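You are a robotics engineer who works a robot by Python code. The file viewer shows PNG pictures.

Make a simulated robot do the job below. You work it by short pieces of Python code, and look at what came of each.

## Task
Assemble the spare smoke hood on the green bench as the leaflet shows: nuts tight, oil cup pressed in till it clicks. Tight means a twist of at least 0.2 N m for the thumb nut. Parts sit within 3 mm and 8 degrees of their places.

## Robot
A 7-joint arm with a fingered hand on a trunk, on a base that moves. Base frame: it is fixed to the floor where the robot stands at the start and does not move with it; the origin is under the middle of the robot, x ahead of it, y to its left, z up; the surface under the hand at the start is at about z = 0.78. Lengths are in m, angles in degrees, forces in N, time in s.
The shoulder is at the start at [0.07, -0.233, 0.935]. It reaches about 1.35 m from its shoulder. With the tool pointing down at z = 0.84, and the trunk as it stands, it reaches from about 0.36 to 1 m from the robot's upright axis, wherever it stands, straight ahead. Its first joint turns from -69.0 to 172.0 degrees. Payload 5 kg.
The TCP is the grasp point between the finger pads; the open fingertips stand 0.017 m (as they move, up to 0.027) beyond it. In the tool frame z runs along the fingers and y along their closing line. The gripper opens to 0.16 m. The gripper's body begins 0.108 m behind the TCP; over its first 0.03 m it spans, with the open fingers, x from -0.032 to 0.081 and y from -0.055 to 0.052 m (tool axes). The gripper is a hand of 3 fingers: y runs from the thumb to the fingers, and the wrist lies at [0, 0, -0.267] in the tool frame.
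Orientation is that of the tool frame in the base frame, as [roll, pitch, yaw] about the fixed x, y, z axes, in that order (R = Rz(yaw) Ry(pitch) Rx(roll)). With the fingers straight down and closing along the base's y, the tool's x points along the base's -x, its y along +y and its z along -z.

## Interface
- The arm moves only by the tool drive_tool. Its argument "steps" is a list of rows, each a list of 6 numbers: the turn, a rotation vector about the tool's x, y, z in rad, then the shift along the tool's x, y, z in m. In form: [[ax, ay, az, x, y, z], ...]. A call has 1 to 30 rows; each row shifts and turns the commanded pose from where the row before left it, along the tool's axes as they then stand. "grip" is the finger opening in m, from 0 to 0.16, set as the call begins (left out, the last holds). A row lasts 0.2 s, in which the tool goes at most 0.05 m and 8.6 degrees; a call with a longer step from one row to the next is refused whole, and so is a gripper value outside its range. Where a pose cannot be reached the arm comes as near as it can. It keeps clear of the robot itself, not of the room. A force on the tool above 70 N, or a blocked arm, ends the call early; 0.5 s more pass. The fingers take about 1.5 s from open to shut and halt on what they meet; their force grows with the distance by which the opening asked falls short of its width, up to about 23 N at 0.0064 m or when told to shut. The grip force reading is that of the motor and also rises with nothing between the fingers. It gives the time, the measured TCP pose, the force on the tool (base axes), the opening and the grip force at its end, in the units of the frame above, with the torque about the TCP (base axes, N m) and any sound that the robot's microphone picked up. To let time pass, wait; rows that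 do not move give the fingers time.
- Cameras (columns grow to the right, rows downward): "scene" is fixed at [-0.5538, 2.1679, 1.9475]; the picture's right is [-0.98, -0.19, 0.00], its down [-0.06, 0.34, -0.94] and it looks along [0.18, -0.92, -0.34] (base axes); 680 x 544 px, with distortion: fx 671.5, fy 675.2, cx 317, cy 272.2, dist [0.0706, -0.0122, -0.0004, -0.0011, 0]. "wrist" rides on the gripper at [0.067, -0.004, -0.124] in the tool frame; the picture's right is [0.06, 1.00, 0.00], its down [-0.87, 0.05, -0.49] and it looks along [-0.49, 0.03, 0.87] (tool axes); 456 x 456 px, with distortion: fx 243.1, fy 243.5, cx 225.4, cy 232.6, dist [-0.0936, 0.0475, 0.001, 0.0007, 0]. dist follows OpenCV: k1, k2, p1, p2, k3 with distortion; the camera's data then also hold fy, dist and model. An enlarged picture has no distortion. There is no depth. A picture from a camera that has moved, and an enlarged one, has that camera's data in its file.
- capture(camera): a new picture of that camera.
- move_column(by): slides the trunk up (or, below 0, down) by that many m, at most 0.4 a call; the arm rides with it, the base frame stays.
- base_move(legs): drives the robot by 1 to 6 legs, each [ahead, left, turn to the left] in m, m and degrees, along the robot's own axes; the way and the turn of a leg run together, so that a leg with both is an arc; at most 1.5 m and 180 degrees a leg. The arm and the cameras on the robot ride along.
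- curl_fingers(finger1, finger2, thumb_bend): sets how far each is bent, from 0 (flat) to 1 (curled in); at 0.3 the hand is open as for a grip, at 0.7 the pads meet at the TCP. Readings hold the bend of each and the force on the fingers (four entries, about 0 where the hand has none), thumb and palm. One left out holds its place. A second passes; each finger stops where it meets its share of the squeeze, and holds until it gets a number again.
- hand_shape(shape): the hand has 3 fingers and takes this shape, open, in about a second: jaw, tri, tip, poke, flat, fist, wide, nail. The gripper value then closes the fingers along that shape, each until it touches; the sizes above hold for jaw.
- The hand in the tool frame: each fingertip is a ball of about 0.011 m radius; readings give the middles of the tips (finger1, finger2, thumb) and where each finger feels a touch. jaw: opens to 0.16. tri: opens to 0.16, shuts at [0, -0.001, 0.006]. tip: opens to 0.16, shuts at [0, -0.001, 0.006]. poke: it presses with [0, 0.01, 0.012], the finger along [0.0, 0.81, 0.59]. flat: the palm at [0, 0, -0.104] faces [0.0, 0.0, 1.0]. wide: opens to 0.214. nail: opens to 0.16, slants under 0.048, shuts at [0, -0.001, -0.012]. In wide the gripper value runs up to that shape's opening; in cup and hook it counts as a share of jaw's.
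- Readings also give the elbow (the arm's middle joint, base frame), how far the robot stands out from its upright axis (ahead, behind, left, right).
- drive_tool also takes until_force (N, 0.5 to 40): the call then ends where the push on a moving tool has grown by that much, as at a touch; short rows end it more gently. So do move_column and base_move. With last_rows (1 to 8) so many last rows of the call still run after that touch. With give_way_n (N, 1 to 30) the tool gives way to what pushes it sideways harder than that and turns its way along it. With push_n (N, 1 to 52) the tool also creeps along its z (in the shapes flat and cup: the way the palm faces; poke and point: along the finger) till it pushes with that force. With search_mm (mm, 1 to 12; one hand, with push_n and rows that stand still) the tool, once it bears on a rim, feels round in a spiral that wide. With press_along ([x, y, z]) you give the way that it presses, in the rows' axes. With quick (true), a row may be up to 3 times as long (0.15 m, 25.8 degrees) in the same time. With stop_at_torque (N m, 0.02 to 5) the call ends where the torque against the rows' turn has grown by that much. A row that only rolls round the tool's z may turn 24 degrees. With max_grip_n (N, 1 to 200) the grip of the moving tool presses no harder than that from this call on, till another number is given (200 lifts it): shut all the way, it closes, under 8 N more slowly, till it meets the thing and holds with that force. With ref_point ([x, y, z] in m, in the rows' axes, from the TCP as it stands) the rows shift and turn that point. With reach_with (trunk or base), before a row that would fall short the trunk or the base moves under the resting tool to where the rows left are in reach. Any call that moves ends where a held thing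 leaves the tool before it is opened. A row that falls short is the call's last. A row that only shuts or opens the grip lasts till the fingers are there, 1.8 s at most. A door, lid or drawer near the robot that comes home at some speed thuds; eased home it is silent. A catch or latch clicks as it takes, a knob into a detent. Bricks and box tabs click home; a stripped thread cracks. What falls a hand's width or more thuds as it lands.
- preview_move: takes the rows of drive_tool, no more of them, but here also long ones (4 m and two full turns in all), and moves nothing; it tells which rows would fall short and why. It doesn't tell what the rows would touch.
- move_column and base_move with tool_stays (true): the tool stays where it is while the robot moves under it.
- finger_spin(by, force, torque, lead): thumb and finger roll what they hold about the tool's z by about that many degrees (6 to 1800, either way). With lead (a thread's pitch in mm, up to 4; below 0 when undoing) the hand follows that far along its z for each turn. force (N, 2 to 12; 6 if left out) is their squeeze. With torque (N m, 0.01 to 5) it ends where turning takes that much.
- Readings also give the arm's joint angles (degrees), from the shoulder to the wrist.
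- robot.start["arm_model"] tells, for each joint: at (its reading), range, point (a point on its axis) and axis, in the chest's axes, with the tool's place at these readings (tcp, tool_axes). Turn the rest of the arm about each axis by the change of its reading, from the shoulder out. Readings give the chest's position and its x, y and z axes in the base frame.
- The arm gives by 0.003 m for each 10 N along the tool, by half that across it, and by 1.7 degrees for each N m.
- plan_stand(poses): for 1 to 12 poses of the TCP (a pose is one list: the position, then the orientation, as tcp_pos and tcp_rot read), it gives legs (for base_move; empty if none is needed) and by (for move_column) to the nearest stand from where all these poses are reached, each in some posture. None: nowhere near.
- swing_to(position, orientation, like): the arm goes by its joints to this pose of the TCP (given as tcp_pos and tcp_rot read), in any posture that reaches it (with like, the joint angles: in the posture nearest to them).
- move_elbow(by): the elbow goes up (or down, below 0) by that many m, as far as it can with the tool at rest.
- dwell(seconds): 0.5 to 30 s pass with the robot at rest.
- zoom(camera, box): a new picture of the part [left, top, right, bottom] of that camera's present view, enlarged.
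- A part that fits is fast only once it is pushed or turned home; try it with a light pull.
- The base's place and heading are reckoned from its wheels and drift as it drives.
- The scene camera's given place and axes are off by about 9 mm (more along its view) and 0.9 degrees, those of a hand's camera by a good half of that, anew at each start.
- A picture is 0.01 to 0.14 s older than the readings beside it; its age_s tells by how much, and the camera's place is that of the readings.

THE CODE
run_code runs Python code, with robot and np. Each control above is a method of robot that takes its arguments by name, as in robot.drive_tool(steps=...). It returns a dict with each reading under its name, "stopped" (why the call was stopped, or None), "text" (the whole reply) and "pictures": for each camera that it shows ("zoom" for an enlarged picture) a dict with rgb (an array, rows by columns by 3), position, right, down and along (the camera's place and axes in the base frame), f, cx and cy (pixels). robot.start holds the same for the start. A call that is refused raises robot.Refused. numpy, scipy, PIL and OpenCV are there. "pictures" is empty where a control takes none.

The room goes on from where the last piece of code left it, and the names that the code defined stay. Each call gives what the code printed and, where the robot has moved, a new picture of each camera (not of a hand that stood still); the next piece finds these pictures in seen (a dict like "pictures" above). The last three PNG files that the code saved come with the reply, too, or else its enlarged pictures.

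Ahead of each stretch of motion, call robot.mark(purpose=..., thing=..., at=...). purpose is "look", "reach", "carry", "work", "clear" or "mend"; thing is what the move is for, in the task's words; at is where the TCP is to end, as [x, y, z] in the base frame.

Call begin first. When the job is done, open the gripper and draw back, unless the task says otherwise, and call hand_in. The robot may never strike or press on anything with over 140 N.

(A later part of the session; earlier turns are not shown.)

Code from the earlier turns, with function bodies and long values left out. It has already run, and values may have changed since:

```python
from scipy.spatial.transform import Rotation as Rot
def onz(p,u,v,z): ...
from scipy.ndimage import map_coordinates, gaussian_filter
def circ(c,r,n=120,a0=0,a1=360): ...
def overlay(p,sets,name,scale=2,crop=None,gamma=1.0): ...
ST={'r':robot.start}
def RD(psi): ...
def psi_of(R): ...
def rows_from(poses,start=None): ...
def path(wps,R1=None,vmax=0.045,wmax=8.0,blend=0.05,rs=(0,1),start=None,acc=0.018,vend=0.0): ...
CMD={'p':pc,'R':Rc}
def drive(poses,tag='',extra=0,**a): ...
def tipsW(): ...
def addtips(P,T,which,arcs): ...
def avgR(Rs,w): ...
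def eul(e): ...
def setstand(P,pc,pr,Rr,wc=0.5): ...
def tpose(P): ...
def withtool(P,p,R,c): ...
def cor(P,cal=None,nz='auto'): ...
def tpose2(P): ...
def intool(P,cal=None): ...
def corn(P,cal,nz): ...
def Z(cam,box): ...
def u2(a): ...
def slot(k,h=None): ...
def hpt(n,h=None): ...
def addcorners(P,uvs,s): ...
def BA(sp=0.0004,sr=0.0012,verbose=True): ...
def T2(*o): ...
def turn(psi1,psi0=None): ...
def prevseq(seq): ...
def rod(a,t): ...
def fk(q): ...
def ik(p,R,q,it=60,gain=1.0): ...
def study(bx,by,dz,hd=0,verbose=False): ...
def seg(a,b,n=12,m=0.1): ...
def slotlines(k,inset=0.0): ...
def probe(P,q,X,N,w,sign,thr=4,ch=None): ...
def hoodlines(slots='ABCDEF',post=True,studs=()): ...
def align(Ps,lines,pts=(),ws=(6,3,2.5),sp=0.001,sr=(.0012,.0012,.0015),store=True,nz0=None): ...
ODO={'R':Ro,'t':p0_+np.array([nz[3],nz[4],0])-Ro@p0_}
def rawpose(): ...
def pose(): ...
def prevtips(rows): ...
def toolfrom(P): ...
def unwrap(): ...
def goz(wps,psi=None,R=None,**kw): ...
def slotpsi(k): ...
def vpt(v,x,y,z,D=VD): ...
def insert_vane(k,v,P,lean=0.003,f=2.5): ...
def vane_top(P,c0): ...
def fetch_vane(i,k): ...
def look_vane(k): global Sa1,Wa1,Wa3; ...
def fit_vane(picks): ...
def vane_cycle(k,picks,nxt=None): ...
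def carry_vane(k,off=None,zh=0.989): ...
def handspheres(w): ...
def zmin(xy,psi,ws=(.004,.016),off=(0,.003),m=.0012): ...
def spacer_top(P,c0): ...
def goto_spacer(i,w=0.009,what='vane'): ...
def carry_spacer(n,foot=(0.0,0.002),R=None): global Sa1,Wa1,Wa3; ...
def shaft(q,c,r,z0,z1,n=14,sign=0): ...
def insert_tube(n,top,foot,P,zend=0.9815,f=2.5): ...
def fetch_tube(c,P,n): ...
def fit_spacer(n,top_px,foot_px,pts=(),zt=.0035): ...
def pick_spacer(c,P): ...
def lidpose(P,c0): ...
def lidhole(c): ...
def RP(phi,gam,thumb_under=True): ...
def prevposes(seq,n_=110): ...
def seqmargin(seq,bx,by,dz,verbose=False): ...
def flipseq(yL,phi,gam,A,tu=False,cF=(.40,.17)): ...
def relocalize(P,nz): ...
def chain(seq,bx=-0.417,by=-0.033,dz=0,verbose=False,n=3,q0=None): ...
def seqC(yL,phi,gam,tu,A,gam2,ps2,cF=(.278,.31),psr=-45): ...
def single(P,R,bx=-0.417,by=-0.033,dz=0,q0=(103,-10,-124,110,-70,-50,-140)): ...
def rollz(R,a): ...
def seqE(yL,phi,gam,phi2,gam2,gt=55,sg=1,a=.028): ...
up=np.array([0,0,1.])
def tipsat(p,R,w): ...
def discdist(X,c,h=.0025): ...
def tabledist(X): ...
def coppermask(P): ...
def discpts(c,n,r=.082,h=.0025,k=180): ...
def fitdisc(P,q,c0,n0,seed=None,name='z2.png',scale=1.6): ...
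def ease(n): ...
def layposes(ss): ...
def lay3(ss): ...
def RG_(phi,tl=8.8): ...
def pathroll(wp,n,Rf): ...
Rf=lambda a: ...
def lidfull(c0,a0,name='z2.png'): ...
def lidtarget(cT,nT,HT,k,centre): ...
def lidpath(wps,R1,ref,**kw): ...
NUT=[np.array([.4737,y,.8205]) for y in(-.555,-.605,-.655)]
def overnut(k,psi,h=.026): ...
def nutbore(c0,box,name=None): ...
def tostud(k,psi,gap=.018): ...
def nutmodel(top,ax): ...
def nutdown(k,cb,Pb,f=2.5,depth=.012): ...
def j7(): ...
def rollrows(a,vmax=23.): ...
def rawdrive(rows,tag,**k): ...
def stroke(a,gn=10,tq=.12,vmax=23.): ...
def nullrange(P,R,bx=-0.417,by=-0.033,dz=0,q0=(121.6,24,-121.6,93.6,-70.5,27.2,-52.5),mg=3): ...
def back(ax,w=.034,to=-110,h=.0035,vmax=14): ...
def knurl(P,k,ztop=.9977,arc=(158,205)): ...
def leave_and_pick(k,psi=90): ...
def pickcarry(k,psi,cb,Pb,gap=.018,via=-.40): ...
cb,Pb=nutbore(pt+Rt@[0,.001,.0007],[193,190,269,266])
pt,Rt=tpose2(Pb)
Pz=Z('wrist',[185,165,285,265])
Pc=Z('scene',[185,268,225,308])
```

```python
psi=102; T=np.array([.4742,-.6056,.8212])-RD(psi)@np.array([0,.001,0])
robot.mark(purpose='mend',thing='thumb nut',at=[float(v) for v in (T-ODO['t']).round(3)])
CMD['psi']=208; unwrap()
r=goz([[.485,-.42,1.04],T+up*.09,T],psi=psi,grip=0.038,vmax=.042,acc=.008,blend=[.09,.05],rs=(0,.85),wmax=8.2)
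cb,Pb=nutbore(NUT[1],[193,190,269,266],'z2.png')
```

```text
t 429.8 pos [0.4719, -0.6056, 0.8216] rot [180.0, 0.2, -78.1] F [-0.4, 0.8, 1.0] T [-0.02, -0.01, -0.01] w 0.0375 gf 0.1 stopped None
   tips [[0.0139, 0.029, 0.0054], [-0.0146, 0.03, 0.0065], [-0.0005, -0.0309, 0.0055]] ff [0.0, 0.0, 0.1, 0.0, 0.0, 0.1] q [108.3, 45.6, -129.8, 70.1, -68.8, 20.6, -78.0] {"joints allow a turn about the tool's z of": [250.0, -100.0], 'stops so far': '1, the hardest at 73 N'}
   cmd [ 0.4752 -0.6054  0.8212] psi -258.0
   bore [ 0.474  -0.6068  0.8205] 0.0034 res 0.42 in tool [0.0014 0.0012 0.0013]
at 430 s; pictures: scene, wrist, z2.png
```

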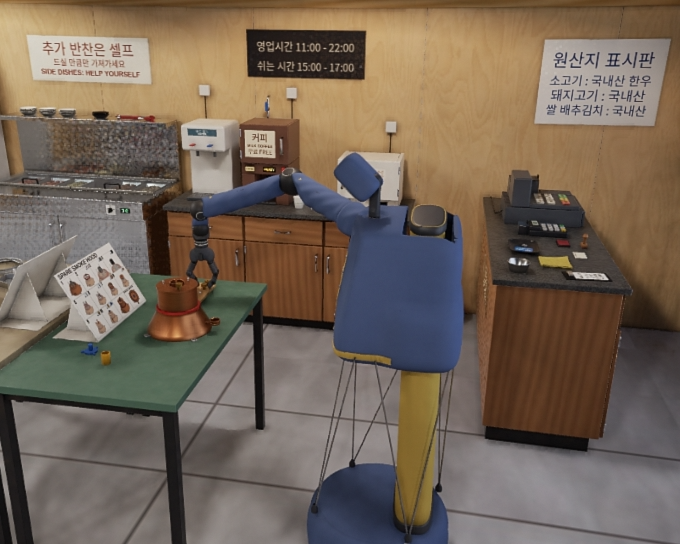

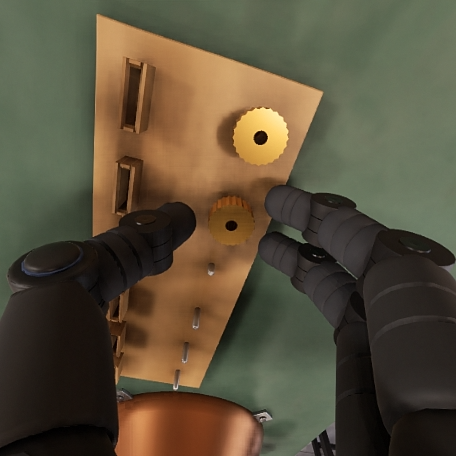

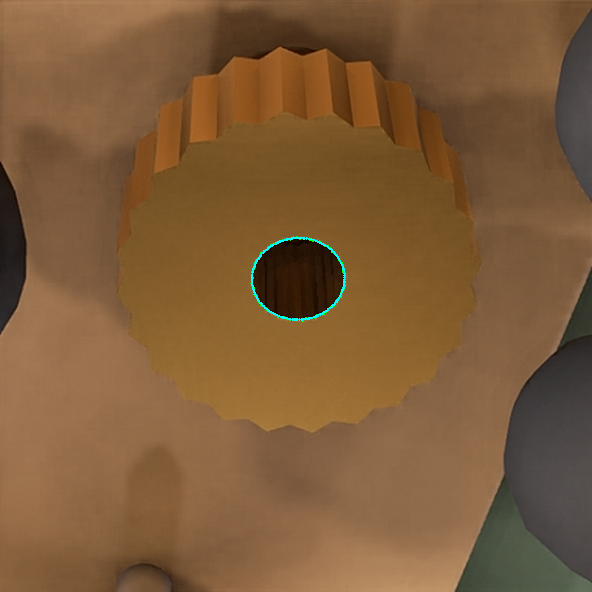

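```python
def shut(gn,need):
    r=rawdrive([[0.]*6],'close',grip=0.0,max_grip_n=gn)
    for i in range(3):
        if r['stopped'] or r['finger forces'][4]>=need: break
        r=rawdrive([[0.]*6]*2,'wait')
    return r
def pickcarry(k,psi,gap=.018,via=-.40):
    r=shut(10,6)
    if r['stopped'] or r['grip_width']<.008 or r['finger forces'][4]<5: print('no grip'); return None
    T=hpt(k)+up*(.0287+gap)-RD(psi)@np.array([0,.001,0]); p0=CMD['p'].copy()
    robot.mark(purpose='carry',thing='thumb nut',at=[float(v) for v in (T-up*(gap+.011)-ODO['t']).round(3)])
    wp=[p0+up*.075,[(p0[0]+T[0])/2,via,1.045],T+[0,0,.012],T]; kw=dict(psi=psi,vmax=.042,acc=.009,blend=[.04,.08,.012],rs=(.12,.92),wmax=8.2)
    return goz(wp,**kw)
def looknut(k,box):
    pt,Rt=pose(); cb,Pb=nutbore(pt+Rt@[0,.001,.0007],[193,190,269,266]); 
    Pz=Z('wrist',[185,165,285,265]); overlay(cor(Pz),nutmodel(cb,up)+[circ(hpt(k),.002,30)],'z2.png',1.6,gamma=.7)
    Pc=Z('scene',box); overlay(cor(Pc),nutmodel(cb,up)+[circ(hpt(k),.002,30)],'z3.png',1.3,gamma=.6); return cb,Pb,Pz
r=pickcarry('s0',206)
if r: cb,Pb,Pz=looknut('s0',[153,259,178,284])
```

```text
close t 431.6 pos [0.4722, -0.6055, 0.8215] rot [-179.9, 0.2, -78.1] F [1.4, 0.4, -0.2] T [0.03, 0.01, 0.0] w 0.0162 ff [3.0, 4.7, 0.0, 0.0, 7.5, 0.0] q [-68.8, 20.5, -78.0] stopped None {'mean force': [0.44, -0.04, 0.33], "joints allow a turn about the tool's z of": [250.0, -100.0], 'stops so far': '1, the hardest at 73 N'}
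t 436.1 pos [0.4921, -0.2082, 1.0318] rot [179.8, -0.1, 26.0] F [0.6, -0.4, -0.2] T [-0.01, -0.03, -0.02] w 0.0153 gf 9.4 stopped None
   tips [[0.015, 0.0188, 0.0063], [-0.0155, 0.0169, 0.0056], [0.0002, -0.0182, 0.0035]] ff [3.9, 5.7, 0.0, 0.0, 7.9, 0.0] q [123.1, 20.2, -129.1, 79.5, -69.7, 34.5, -151.1] {'touch': [[0.0086, 0.0145, 0.0052], [-0.0103, 0.0107, 0.0061], [0.0022, -0.0088, 0.0045]], "joints allow a turn about the tool's z of": [330.0, -30.0], 'stops so far': '1, the hardest at 73 N'}
   cmd [ 0.4963 -0.2094  1.0315] psi -154.0
   bore [ 0.4946 -0.2082  1.0311] 0.0051 res 0.47 in tool [-0.0009 -0.0018  0.0005]
at 436 s; pictures: scene, wrist, z2.png, z3.png
```

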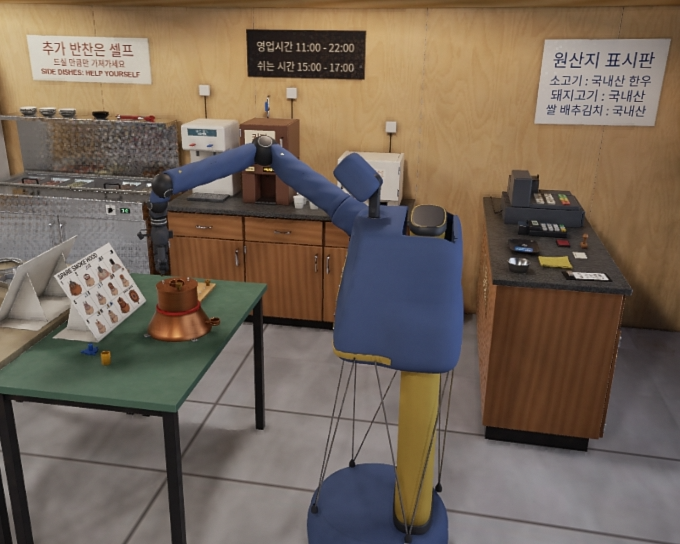

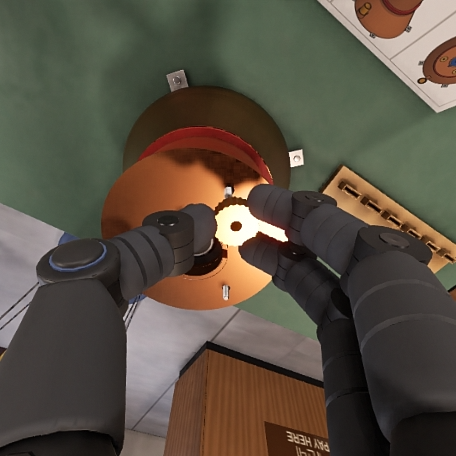

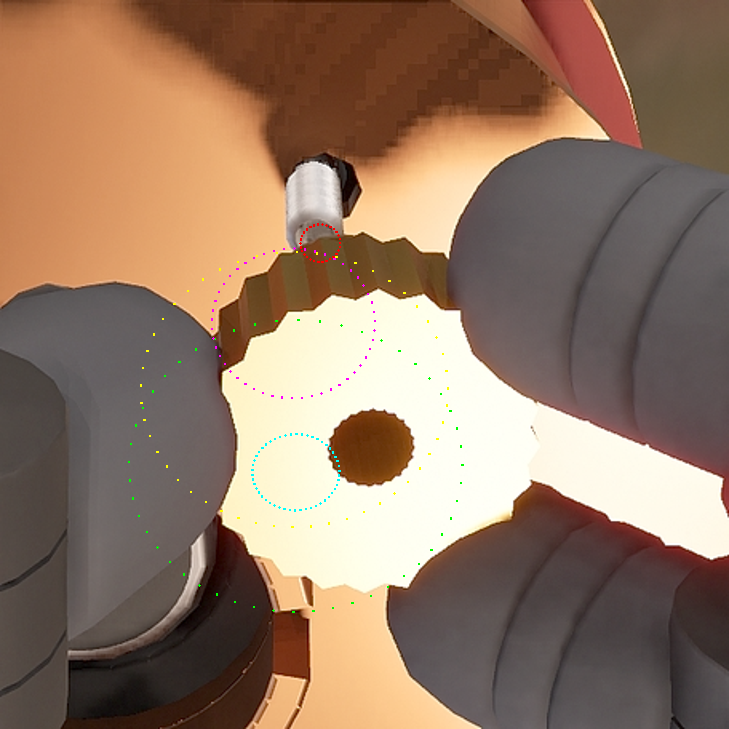

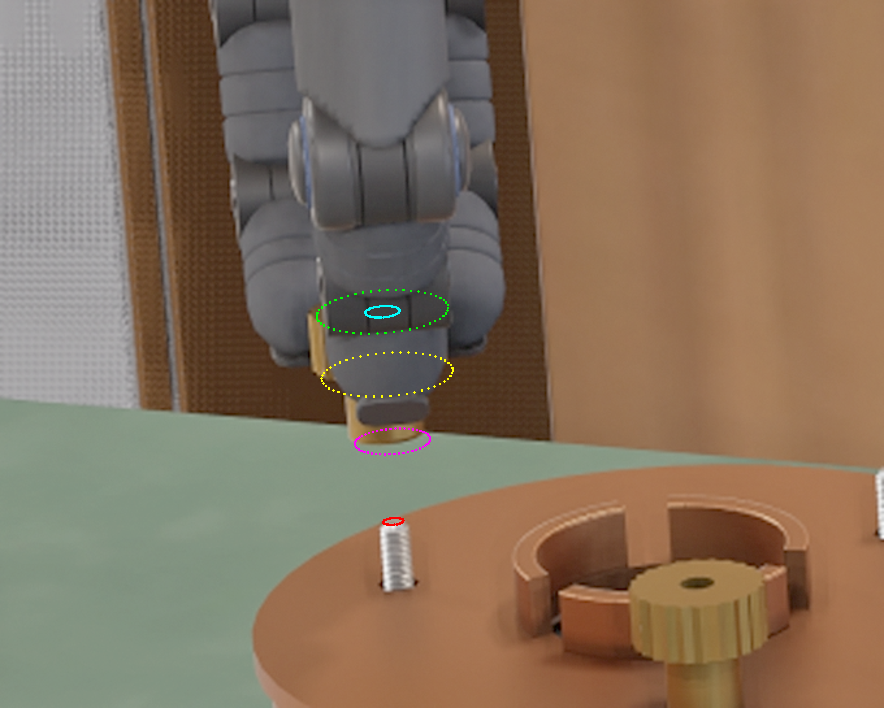

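```python
def borefind(zt=.0007):
    P=Z('wrist',[195,190,271,266]); g=gaussian_filter(P['rgb'].astype(float)[...,0],9); u0=v0=150; sub=g[150:310,150:310]; v,u=np.unravel_index(sub.argmin(),sub.shape); pt,Rt=tpose2(P)
    return nutbore(onz(cor(P),u+u0,v+v0,pt[2]-zt),[195,190,271,266])
cb,Pb=borefind()
def nutmodel(top,ax):
    dR=Rot.align_vectors([ax],[[0,0,1.]])[0]
    return [dR.apply(circ([0,0,z],r_,50))+top for z,r_ in((0,.013),(0,.0034),(-.012,.013),(-.028,.0073))]
Pz=Z('wrist',[195,180,275,260]); overlay(cor(Pz),nutmodel(cb,up)+[circ(hpt('s0'),.002,30)],'z2.png',2,gamma=.9)
Pc=Z('scene',[153,259,178,284]); overlay(cor(Pc),nutmodel(cb,up)+[circ(hpt('s0'),.002,30)],'z3.png',3,crop=[200,200,400,470],gamma=.6)
```

```text
bore [ 0.4993 -0.2122  1.031 ] 0.0033 res 0.3 in tool [0.0015 0.0038 0.0007]
at 436 s; pictures: z2.png, z3.png
```

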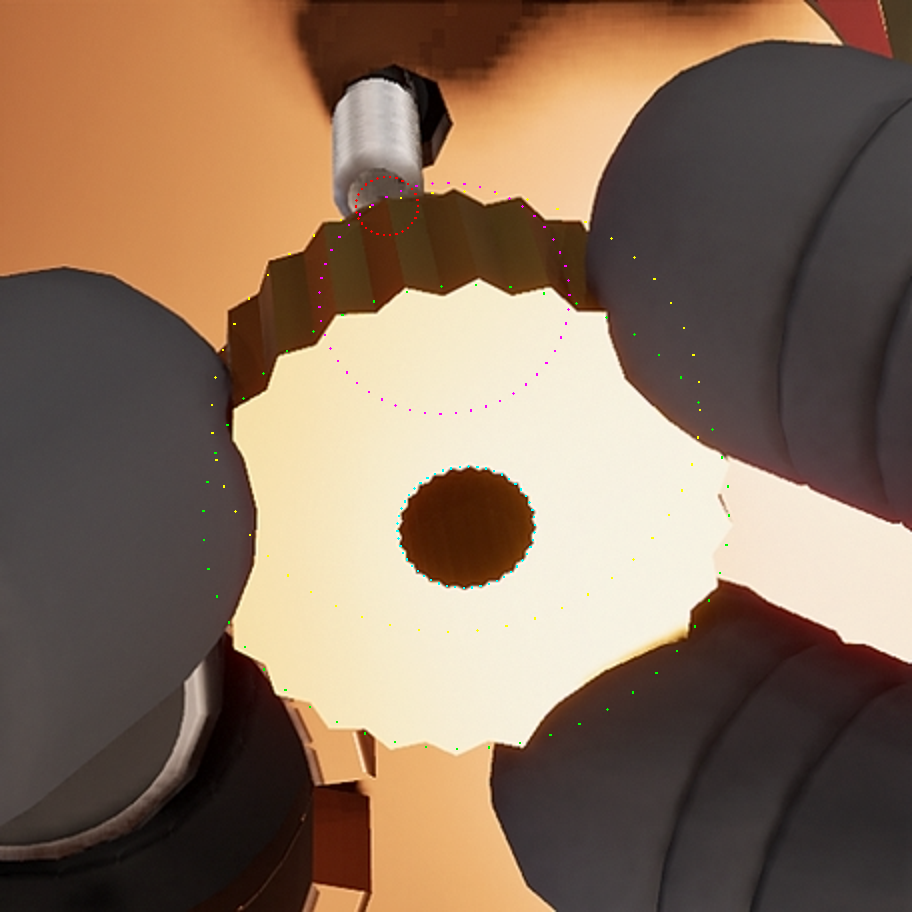

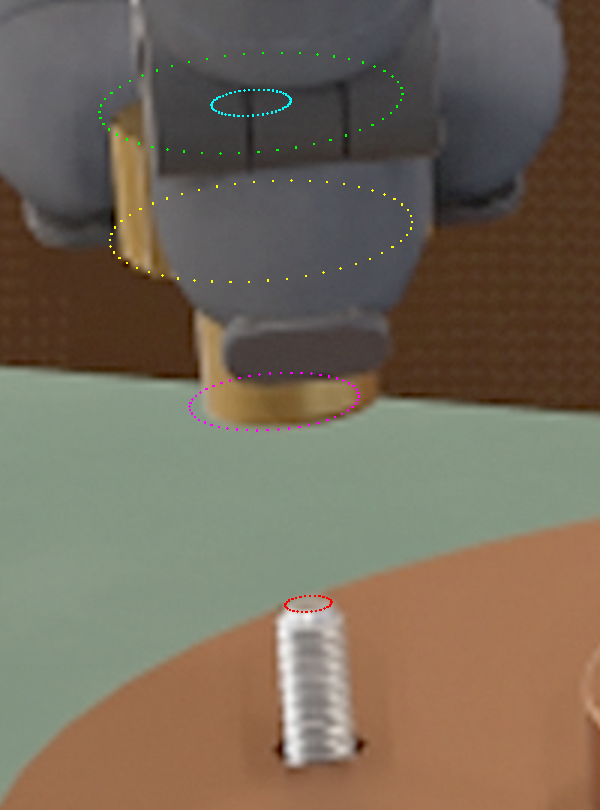

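```python
def nutdown(stud,top,foot,f=2.5,depth=.0115):
    d=stud-foot; p0=CMD['p'].copy(); base=p0+d; R=CMD['R']; e=(foot-top)*[1,1,0]; print('   corr',d.round(4),e.round(4))
    ps=[(np.r_[p0[:2]+d[:2]*t,z],R) for t,z in((.6,p0[2]-.004),(1,p0[2]-.009),(1,base[2]+.004),(1,base[2]+.001))]+[(base-up*z+e*np.clip((z-.002)/.005,0,1),R) for z in np.linspace(.0015,depth,5)]
    r=drive(ps,'nutdown',until_force=f); print('   depth',round(base[2]-CMD['p'][2],4)); return r
r=nutdown(hpt('s0')+[.0002,.0006,0],cb,cb+[-.0012,.0008,-.0275])
cb2,Pb2=borefind()
Pc=Z('scene',[153,262,178,287]); overlay(cor(Pc),nutmodel(cb2,up),'z3.png',1.5,gamma=.6)
```

```text
corr [-0.0012  0.0017 -0.0187] [-0.0012  0.0008 -0.    ]
t 438.6 pos [0.4909, -0.2059, 1.0028] rot [179.8, -0.1, 26.1] F [-0.6, 1.4, -2.3] T [-0.01, -0.01, 0.03] w 0.0152 gf 10.2 stopped stopped in row 9: the force on the tool changed by as much as was asked; the commanded pose now lies on the row's line, as far along as the tool got
   tips [[0.0145, 0.0183, 0.0064], [-0.0155, 0.0169, 0.0056], [0.0002, -0.0182, 0.0048]] ff [4.5, 5.5, 0.1, 0.0, 8.4, 0.1] q [121.3, 20.7, -128.8, 80.6, -68.3, 32.4, -149.8] {'touch': [[0.0073, 0.0134, 0.0063], [-0.0095, 0.0103, 0.0064], [0.0028, -0.0088, 0.0047]], "joints allow a turn about the tool's z of": [320.0, -30.0], 'stops so far': '1, the hardest at 73 N', 'stopped in row 9': "the force on the tool changed by as much as was asked; the commanded pose now lies on the row's line, as far along as the tool got"}
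   cmd [ 0.4942 -0.2072  1.0029] psi -154.1
   depth 0.01
   bore [ 0.4969 -0.2093  1.0024] 0.0033 res 0.45 in tool [0.0016 0.003  0.0007]
at 439 s; pictures: scene, wrist, z3.png
```

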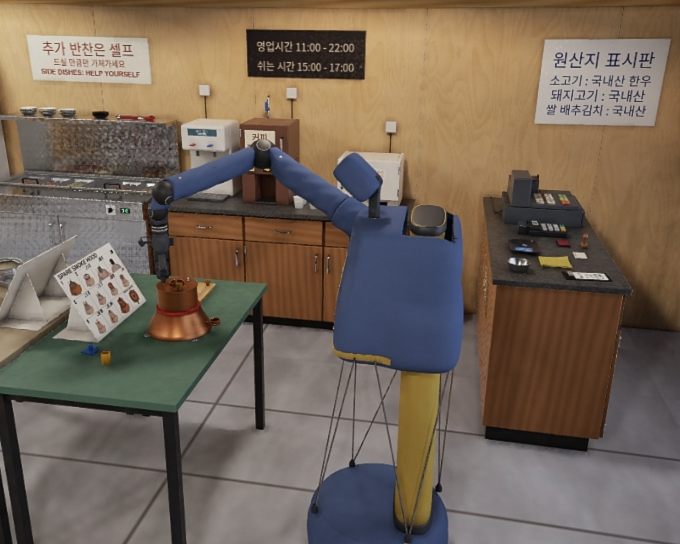

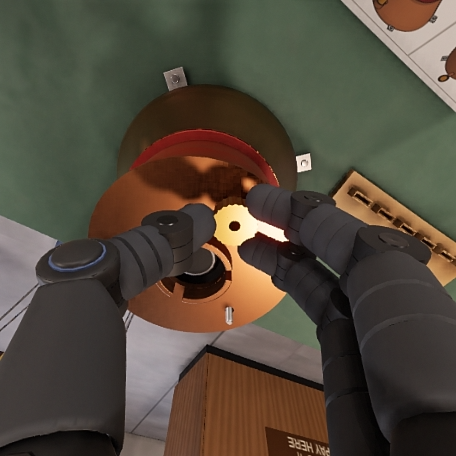

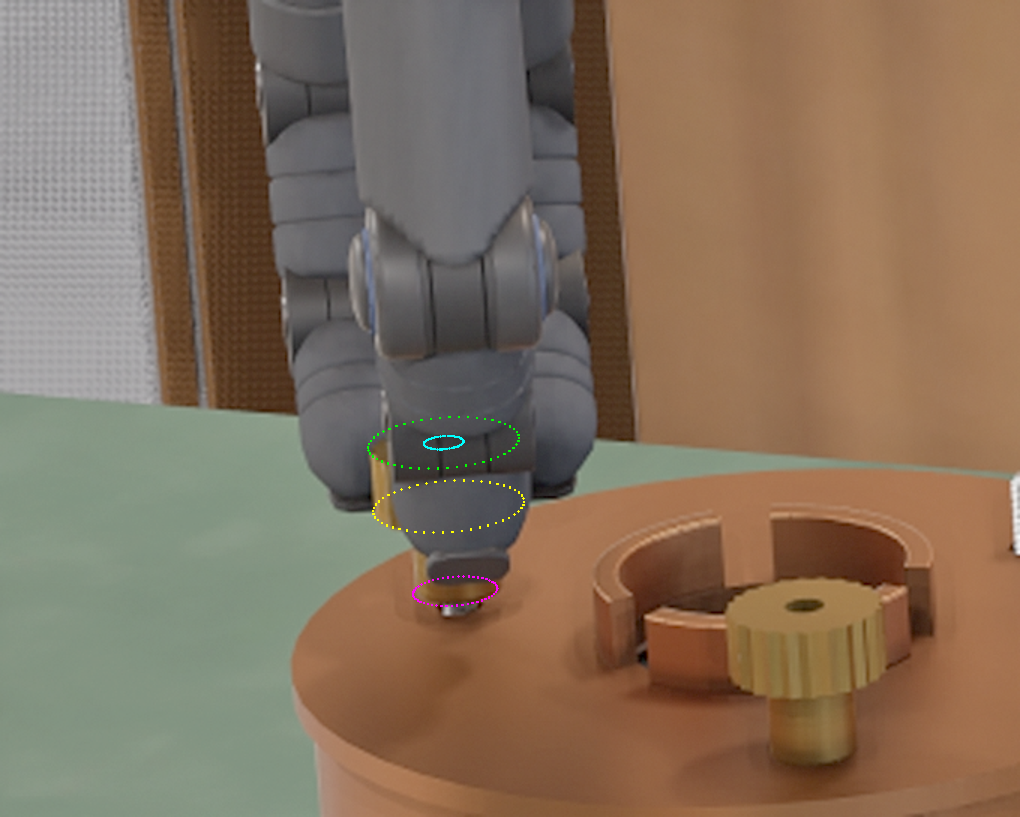

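```python
def firststroke(cb,Pb,total):
    pt,Rt=tpose2(Pb); ref=(Rt.T@(cb-pt))*[1,1,0]; ax=CMD['p']+CMD['R']@ref; R0=RD(psi_of(CMD['R']))
    n=int(np.ceil(total/8.3))+2; t=ease(n); ps=[]
    for a in t*total:
        R=rollz(R0,a); ps.append((ax-R@ref-up*(.001*a/360+.0003*min(1,a/40)),R))
    k=len(ps)//2
    for part in (ps[:k],ps[k:]):
        rows=rows_from(part,(CMD['p'],CMD['R'])); pv=robot.preview_move(steps=rows)['text']; assert pv.startswith('every row'),pv
        r=rawdrive(rows,'turn',stop_at_torque=.12); print('   q',r['joint angles'])
        if r['stopped']: break
    return r,ax
robot.mark(purpose='work',thing='thumb nut',at=[0.492,-0.209,1.001])
TURN=0
r,ax=firststroke(cb2,Pb2,300); TURN+=300; print(ax)
Pc=Z('scene',[153,262,178,287]); overlay(cor(Pc),nutmodel(np.r_[hpt('s0')[:2],1.001],up),'z3.png',1.5,gamma=.6)
cb3,Pb3=borefind(.001)
```

```text
turn t 442.8 pos [0.4965, -0.209, 1.0008] rot [179.8, -0.2, -120.2] F [1.3, -3.8, -2.5] T [-0.05, -0.03, 0.02] w 0.0157 ff [5.4, 4.0, 0.0, 0.0, 9.2, 0.1] q [-73.4, 30.0, -6.7] stopped None {"joints allow a turn about the tool's z of": [180.0, -170.0], 'stops so far': '1, the hardest at 73 N'}
   q [118.6, 21.6, -124.1, 78.3, -73.4, 30.0, -6.7]
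turn t 447.0 pos [0.4907, -0.2107, 1.0028] rot [-179.8, -0.1, 86.0] F [-0.9, -1.8, -0.8] T [-0.02, -0.01, 0.01] w 0.0153 ff [3.8, 5.0, 0.1, 0.0, 7.6, 0.0] q [-74.3, 29.0, 147.3] stopped None {"joints allow a turn about the tool's z of": [20.0, -330.0], 'stops so far': '1, the hardest at 73 N'}
   q [118.2, 22.5, -122.6, 79.3, -74.3, 29.0, 147.3]
[ 0.49694629 -0.20919504  1.00285707]
   bore [ 0.4972 -0.2094  1.0015] 0.0033 res 0.37 in tool [0.0017 0.0028 0.001 ]
at 447 s; pictures: scene, wrist, z3.png
```

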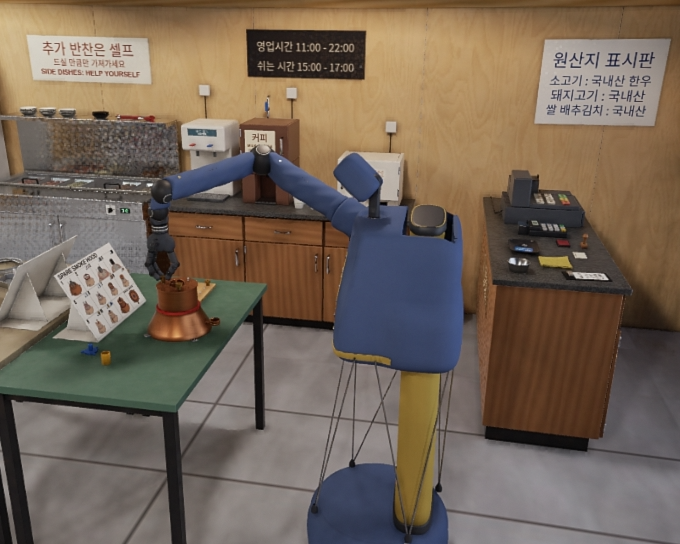

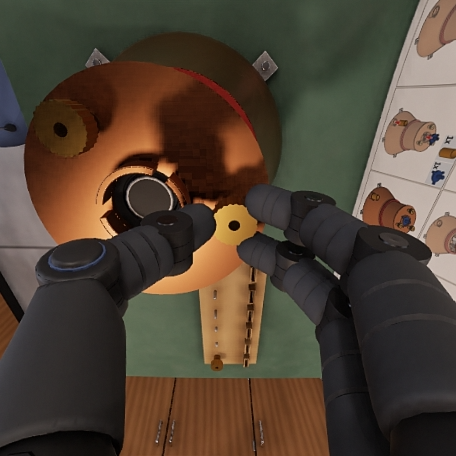

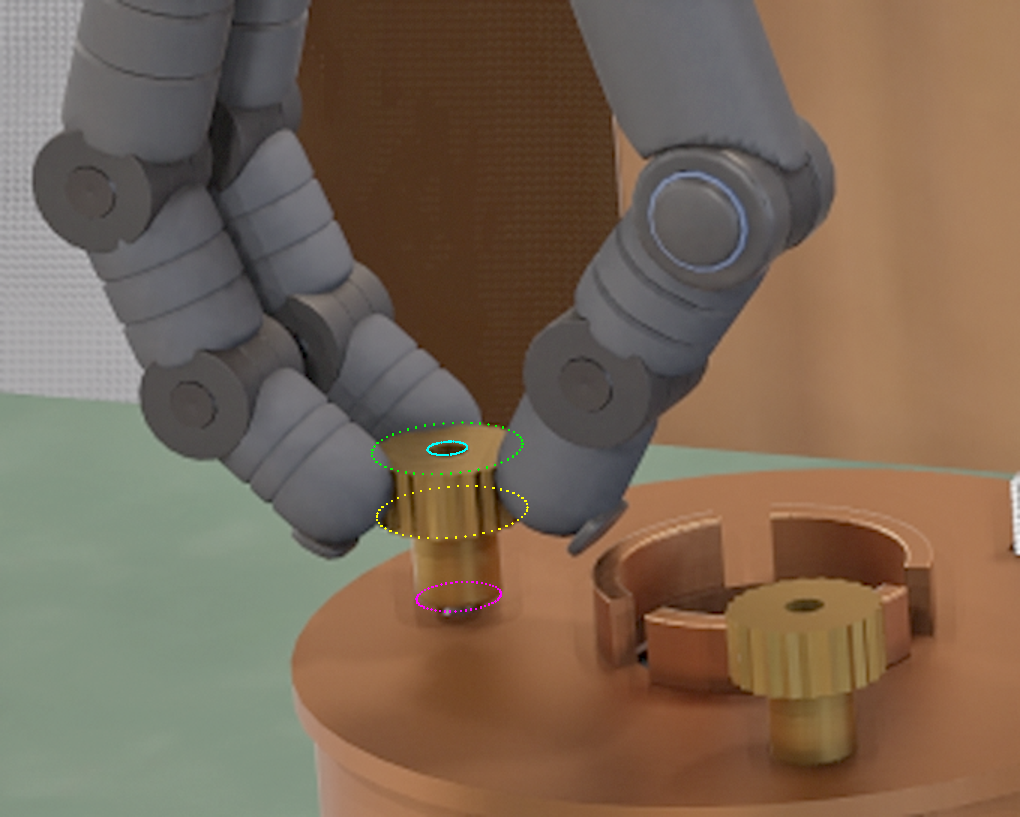

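```python
def back(ax,w=.033,to=-155,h=.0035,vmax=14):
    Rv=RD(psi_of(CMD['R'])); first=rows_from([(np.array(ax)+up*.0015,Rv),(np.array(ax)+up*h,Rv)],(CMD['p'],CMD['R']))
    rows=first+rollrows(to-j7(),vmax)+[[0.,0,0,0,0,float(h)]]
    pv=robot.preview_move(steps=rows)['text']; assert pv.startswith('every row'),pv
    r=rawdrive(rows,'back',grip=float(w)); print('   q',r['joint angles']); return r
def cycle(ax,gn=14,tq=.14,end=155,vmax=12):
    r=back(ax)
    if r['stopped'] or r['joint angles'][2]<-141: return r,0,False
    r=rawdrive([[0.]*6],'close',grip=0.0,max_grip_n=gn)
    if r['stopped']: return r,0,False
    a=end-j7(); ps0=psi_of(CMD['R']); rows=rollrows(a,vmax); pv=robot.preview_move(steps=rows)['text']; assert pv.startswith('every row'),pv
    r=rawdrive(rows,'turn',stop_at_torque=tq); print('   q',r['joint angles']); done=(ps0-psi_of(CMD['R']))%360
    return r,done,(not r['stopped'] and r['joint angles'][4]>-82)
AX_=np.r_[.4970,-.2095,0]
for z in (1.0025,1.002,1.0016):
    r,d,ok=cycle(AX_+up*z); TURN+=d; print('TURN',round(TURN))
    if not ok: break
Pc=Z('scene',[153,262,178,287]); overlay(cor(Pc),nutmodel(np.r_[hpt('s0')[:2],1.0018-TURN/360e3],up),'z3.png',1.5,gamma=.6)
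```

```text
back t 452.6 pos [0.4928, -0.2108, 1.0035] rot [-179.7, 0.2, 28.4] F [-0.5, -0.3, 0.3] T [-0.04, 0.02, 0.03] w 0.0345 ff [0.0, 0.0, 0.0, 0.0, 0.0, 0.0] q [-65.4, 35.0, -151.3] stopped None {"joints allow a turn about the tool's z of": [330.0, -30.0], 'stops so far': '1, the hardest at 73 N'}
   q [122.6, 19.5, -132.3, 80.3, -65.4, 35.0, -151.3]
close t 454.2 pos [0.4928, -0.2105, 1.0035] rot [-179.8, 0.1, 28.2] F [-0.1, -0.7, 0.5] T [-0.01, -0.03, 0.02] w 0.0145 ff [4.6, 3.7, 0.0, 0.0, 8.0, 0.0] q [-65.4, 35.0, -151.2] stopped None {'mean force': [0.09, -0.03, 0.23], "joints allow a turn about the tool's z of": [330.0, -30.0], 'stops so far': '1, the hardest at 73 N'}
turn t 460.1 pos [0.4927, -0.2095, 1.0024] rot [-179.7, 0.0, 81.9] F [0.3, 0.8, -0.3] T [-0.01, -0.04, 0.03] w 0.0146 ff [8.0, 7.7, 0.1, 0.0, 11.1, 0.0] q [-76.1, 27.9, 150.5] stopped None {"joints allow a turn about the tool's z of": [20.0, -330.0], 'stops so far': '1, the hardest at 73 N'}
   q [116.9, 22.8, -120.6, 78.2, -76.1, 27.9, 150.5]
TURN 606
back t 465.7 pos [0.4929, -0.21, 1.0019] rot [-179.8, 0.2, 27.5] F [-0.2, -0.2, 0.1] T [0.04, -0.02, 0.0] w 0.0339 ff [0.0, 0.1, 0.1, 0.0, 0.0, 0.0] q [-64.2, 35.6, -149.8] stopped None {"joints allow a turn about the tool's z of": [330.0, -30.0], 'stops so far': '1, the hardest at 73 N'}
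   q [123.2, 19.1, -133.4, 80.6, -64.2, 35.6, -149.8]
close t 467.0 pos [0.4927, -0.2104, 1.0021] rot [-179.8, 0.2, 27.3] F [-0.1, 0.7, 0.1] T [-0.02, 0.02, -0.04] w 0.0169 ff [1.9, 2.0, 0.0, 0.0, 3.9, 0.0] q [-64.2, 35.6, -149.7] stopped None {'mean force': [0.21, 0.29, 0.05], "joints allow a turn about the tool's z of": [330.0, -30.0], 'stops so far': '1, the hardest at 73 N'}
turn t 472.7 pos [0.4926, -0.2101, 1.0016] rot [-180.0, 0.1, 83.2] F [0.4, -1.5, 0.1] T [-0.05, -0.04, 0.06] w 0.0158 ff [7.3, 6.3, 0.1, 0.0, 10.0, 0.0] q [-74.7, 28.8, 149.8] stopped None {"joints allow a turn about the tool's z of": [20.0, -330.0], 'stops so far': '1, the hardest at 73 N'}
   q [117.8, 22.4, -122.3, 78.7, -74.7, 28.8, 149.8]
TURN 911
back t 478.4 pos [0.4931, -0.2096, 1.0018] rot [-179.8, 0.0, 27.6] F [-0.2, -0.3, 0.6] T [-0.01, 0.03, 0.0] w 0.0346 ff [0.0, 0.1, 0.0, 0.1, 0.0, 0.0] q [-65.6, 34.6, -150.6] stopped None {"joints allow a turn about the tool's z of": [330.0, -30.0], 'stops so far': '1, the hardest at 73 N'}
   q [122.3, 19.6, -131.8, 80.3, -65.6, 34.6, -150.6]
close t 479.9 pos [0.4932, -0.2097, 1.0022] rot [-179.8, 0.0, 27.5] F [1.1, -1.0, -0.3] T [0.0, -0.02, -0.03] w 0.0172 ff [1.1, 0.4, 0.1, 0.0, 0.3, 0.0] q [-65.6, 34.5, -150.5] stopped None {'mean force': [0.19, 0.19, 0.29], "joints allow a turn about the tool's z of": [330.0, -30.0], 'stops so far': '1, the hardest at 73 N'}
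turn t 485.6 pos [0.4929, -0.2101, 1.0016] rot [-179.8, -0.1, 82.2] F [-0.3, 0.7, -0.4] T [0.0, 0.0, 0.05] w 0.0151 ff [5.0, 6.0, 0.0, 0.0, 8.0, 0.0] q [-76.4, 27.6, 150.0] stopped None {"joints allow a turn about the tool's z of": [20.0, -330.0], 'stops so far': '1, the hardest at 73 N'}
   q [116.6, 22.9, -120.1, 78.2, -76.4, 27.6, 150.0]
TURN 1216
at 486 s; pictures: scene, wrist, z3.png
```

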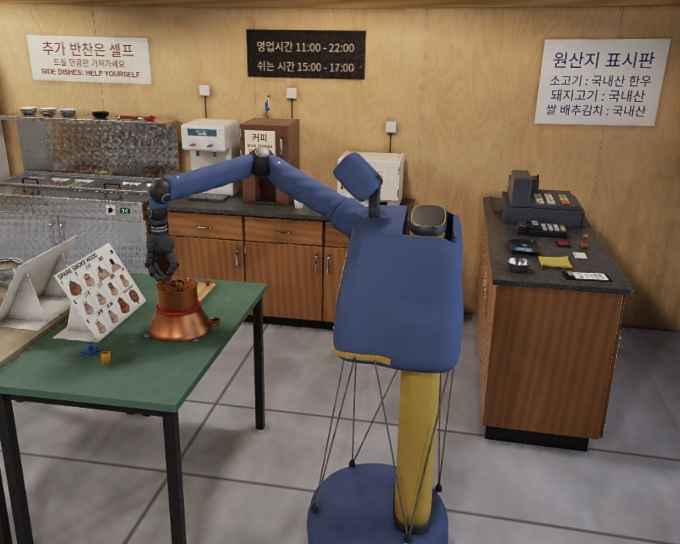

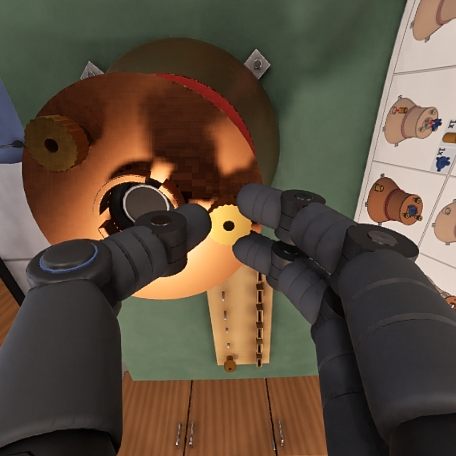

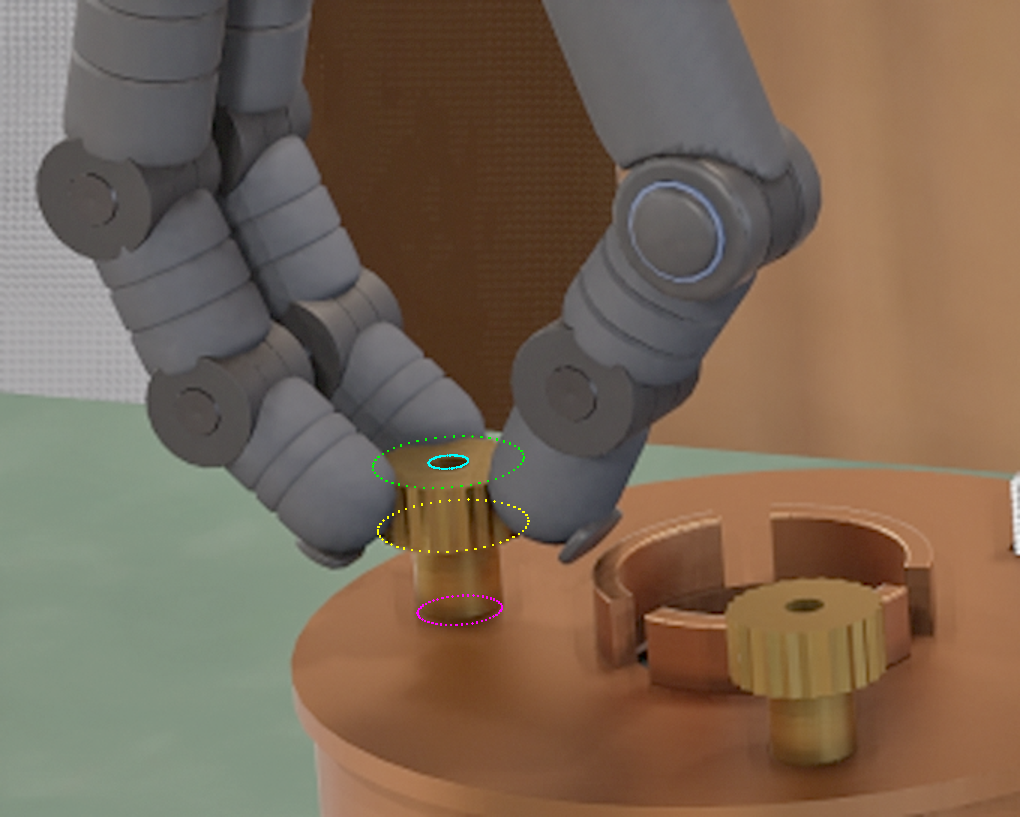

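```python
r,d,ok=cycle(AX_+up*1.0013,gn=200,tq=.27,end=165,vmax=12); TURN+=d; print('TURN',round(TURN))
Pc=Z('scene',[153,262,178,287]); overlay(cor(Pc),nutmodel(np.r_[hpt('s0')[:2],1.0018-TURN/360e3],up),'z3.png',1.5,gamma=.6)
```

```text
back t 491.3 pos [0.4937, -0.2088, 1.0014] rot [-179.9, 0.1, 27.0] F [-0.6, -0.5, -0.8] T [0.0, 0.06, -0.03] w 0.0347 ff [0.1, 0.0, 0.0, 0.0, 0.0, 0.0] q [-63.6, 35.8, -149.0] stopped None {"joints allow a turn about the tool's z of": [330.0, -30.0], 'stops so far': '1, the hardest at 73 N'}
   q [123.5, 18.9, -134.0, 80.7, -63.6, 35.8, -149.0]
close t 492.6 pos [0.4939, -0.2088, 1.0015] rot [-179.9, 0.1, 26.9] F [-0.4, 1.7, 0.3] T [-0.01, 0.0, 0.03] w 0.0151 ff [1.8, 3.7, 0.0, 0.0, 6.8, 0.0] q [-63.6, 35.8, -148.9] stopped None {'mean force': [-0.16, 0.28, 0.31], "joints allow a turn about the tool's z of": [330.0, -30.0], 'stops so far': '1, the hardest at 73 N'}
turn t 498.9 pos [0.4925, -0.2086, 1.0013] rot [-180.0, -0.1, 84.5] F [-1.5, -1.1, -0.1] T [0.01, 0.0, 0.23] w 0.014 ff [13.6, 12.9, 0.0, 0.0, 21.7, 0.0] q [-75.0, 28.4, 148.5] stopped stopped in row 27: the torque grew by the amount asked; the commanded pose is now the measured one {"joints allow a turn about the tool's z of": [20.0, -330.0], 'stops so far': '1, the hardest at 73 N', 'stopped in row 27': 'the torque grew by the amount asked; the commanded pose is now the measured one'}
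   q [117.5, 22.6, -121.6, 78.8, -75.0, 28.4, 148.5]
TURN 1520
at 499 s; pictures: scene, wrist, z3.png
```

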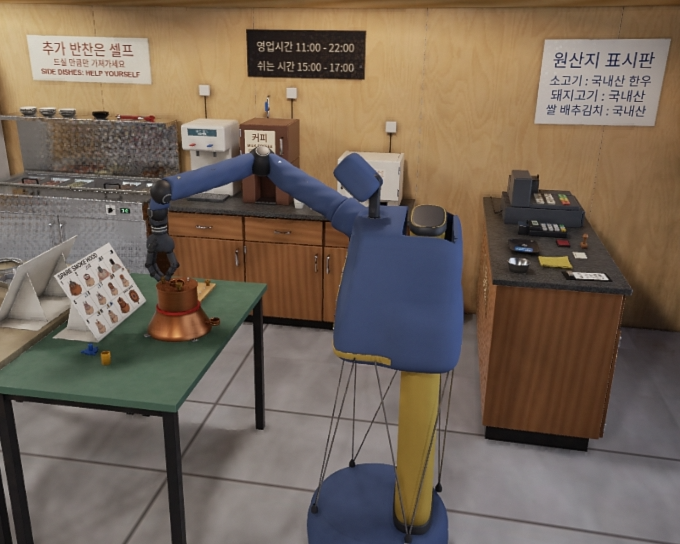

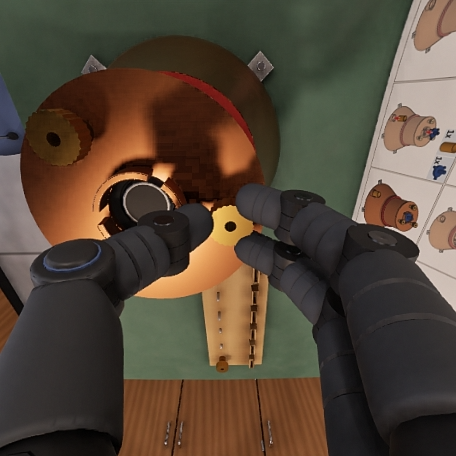

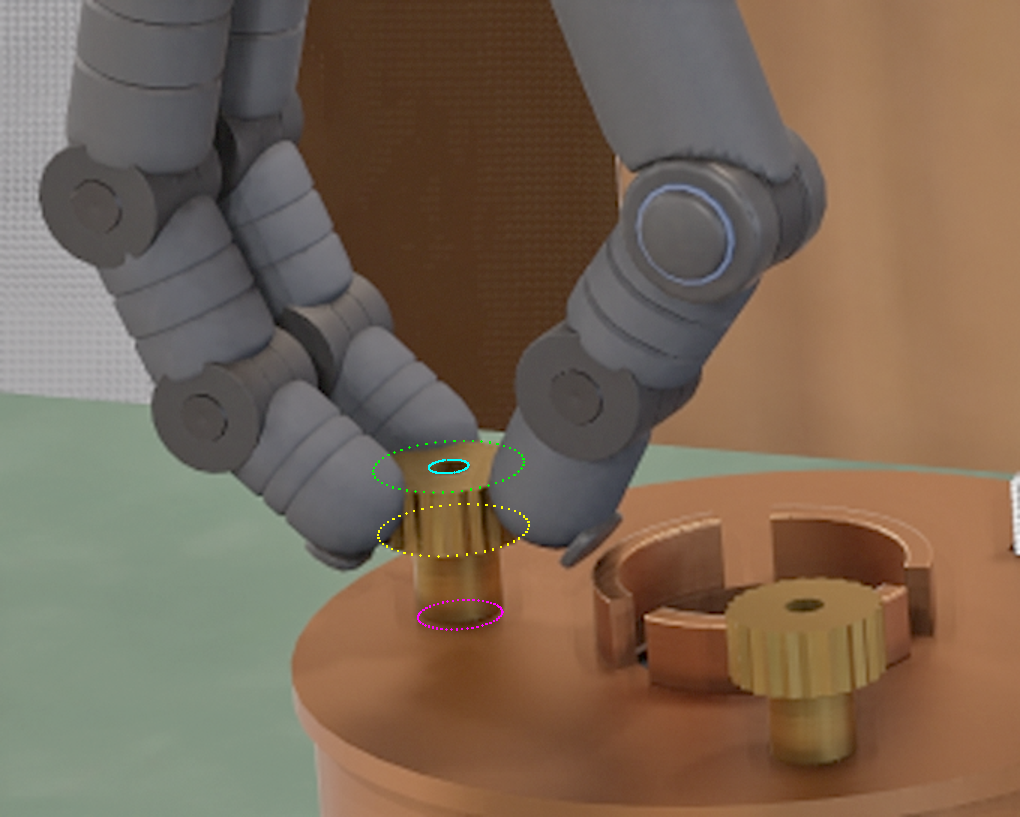

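```python
r=rawdrive([[0.,0.,float(np.radians(17/4)),0.,0.,0.]]*4,'tighten',stop_at_torque=.2); print(r['joint angles'])
```

```text
tighten t 500.3 pos [0.4923, -0.2088, 1.0013] rot [-179.9, -0.1, 67.8] F [-0.3, 1.0, 0.1] T [-0.05, -0.01, 0.42] w 0.014 ff [20.1, 15.1, 0.1, 0.0, 22.3, 0.0] q [-76.8, 27.0, 164.4] stopped None {"joints allow a turn about the tool's z of": [10.0, -350.0], 'stops so far': '1, the hardest at 73 N'}
[116.3, 23.2, -119.3, 78.4, -76.8, 27.0, 164.4]
at 500 s; pictures: scene, wrist
```

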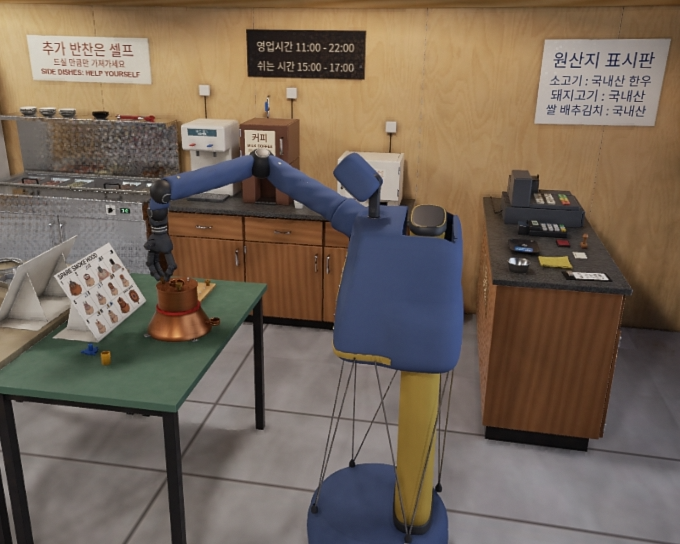

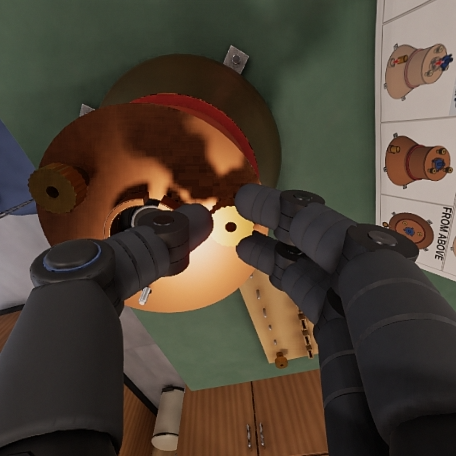

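```python
def leave_and_pick(k,psi=90):
    p0=CMD['p'].copy(); R0=CMD['R']; T=NUT[k]-RD(psi)@np.array([0,.002,0]); T[2]=.8212
    robot.mark(purpose='clear',thing='thumb nut',at=[float(v) for v in (p0+up*.03-ODO['t']).round(3)])
    r=drive([(p0+up*.001,R0),(p0+up*.003,R0),(p0+up*.008,R0),(p0+up*.018,rollz(R0,-4)),(p0+up*.028,rollz(R0,-11))],'release',grip=0.038)
    if r['stopped']: return r
    robot.mark(purpose='reach',thing='thumb nut',at=[float(v) for v in (T-ODO['t']).round(3)])
    ps0=psi_of(CMD['R']); dps=(psi-ps0)%360
    ps=path([[.485,-.42,1.04],T+up*.09,T],([0,0,np.radians(dps)],RD(psi)),start=(CMD['p'],CMD['R']),vmax=.042,acc=.01,blend=[.09,.05],rs=(0,.9),wmax=8.4)
    rows=rows_from(ps,(CMD['p'],CMD['R'])); print(len(rows),dps,np.degrees(np.linalg.norm(np.array(rows)[:,:3],axis=1)).max())
    pv=robot.preview_move(steps=rows[:30])['text']; assert pv.startswith('every row'),pv
    if len(ps)>30:
        r=drive(ps[:len(ps)-30],'tonut'); ps=ps[len(ps)-30:]
        if r['stopped']: return r
    r=drive(ps,'tonut'); CMD['psi']=psi; unwrap(); return r
NUT[2]=np.array([.4739,-.6558,.8205])
r=leave_and_pick(2,85)
cb,Pb=borefind()
```

```text
t 502.3 pos [0.492, -0.2077, 1.0289] rot [-179.8, -0.1, 77.8] F [-0.2, 0.5, -0.2] T [0.0, 0.01, -0.01] w 0.0373 gf 0.0 stopped None
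   tips [[0.0148, 0.0304, 0.0053], [-0.0152, 0.0291, 0.0066], [-0.0002, -0.0318, 0.0044]] ff [0.1, 0.1, 0.0, 0.1, 0.0, 0.1] q [120.6, 21.4, -124.2, 78.4, -74.3, 31.8, 155.1] {"joints allow a turn about the tool's z of": [20.0, -340.0], 'stops so far': '1, the hardest at 73 N'}
   cmd [ 0.4964 -0.2092  1.0284] psi -102.2
28 187.2414121755515 8.268831073702835
t 508.7 pos [0.473, -0.656, 0.822] rot [180.0, 0.2, -94.8] F [-0.1, 1.1, -0.6] T [0.03, -0.02, 0.01] w 0.0373 gf 0.0 stopped None
   tips [[0.0148, 0.0304, 0.0053], [-0.0152, 0.0291, 0.0066], [-0.0002, -0.0318, 0.0044]] ff [0.0, 0.0, 0.0, 0.0, 0.1, 0.0] q [107.9, 46.3, -131.5, 65.1, -68.7, 22.7, -66.5] {"joints allow a turn about the tool's z of": [240.0, -110.0], 'stops so far': '1, the hardest at 73 N'}
   cmd [ 0.4759 -0.656   0.8212] psi 85.0
   bore [ 0.4716 -0.6563  0.8208] 0.003 res 0.88 in tool [0.0006 0.0041 0.0007]
at 509 s; pictures: scene, wrist, 1111_zoom.png, 1112_zoom.png
```

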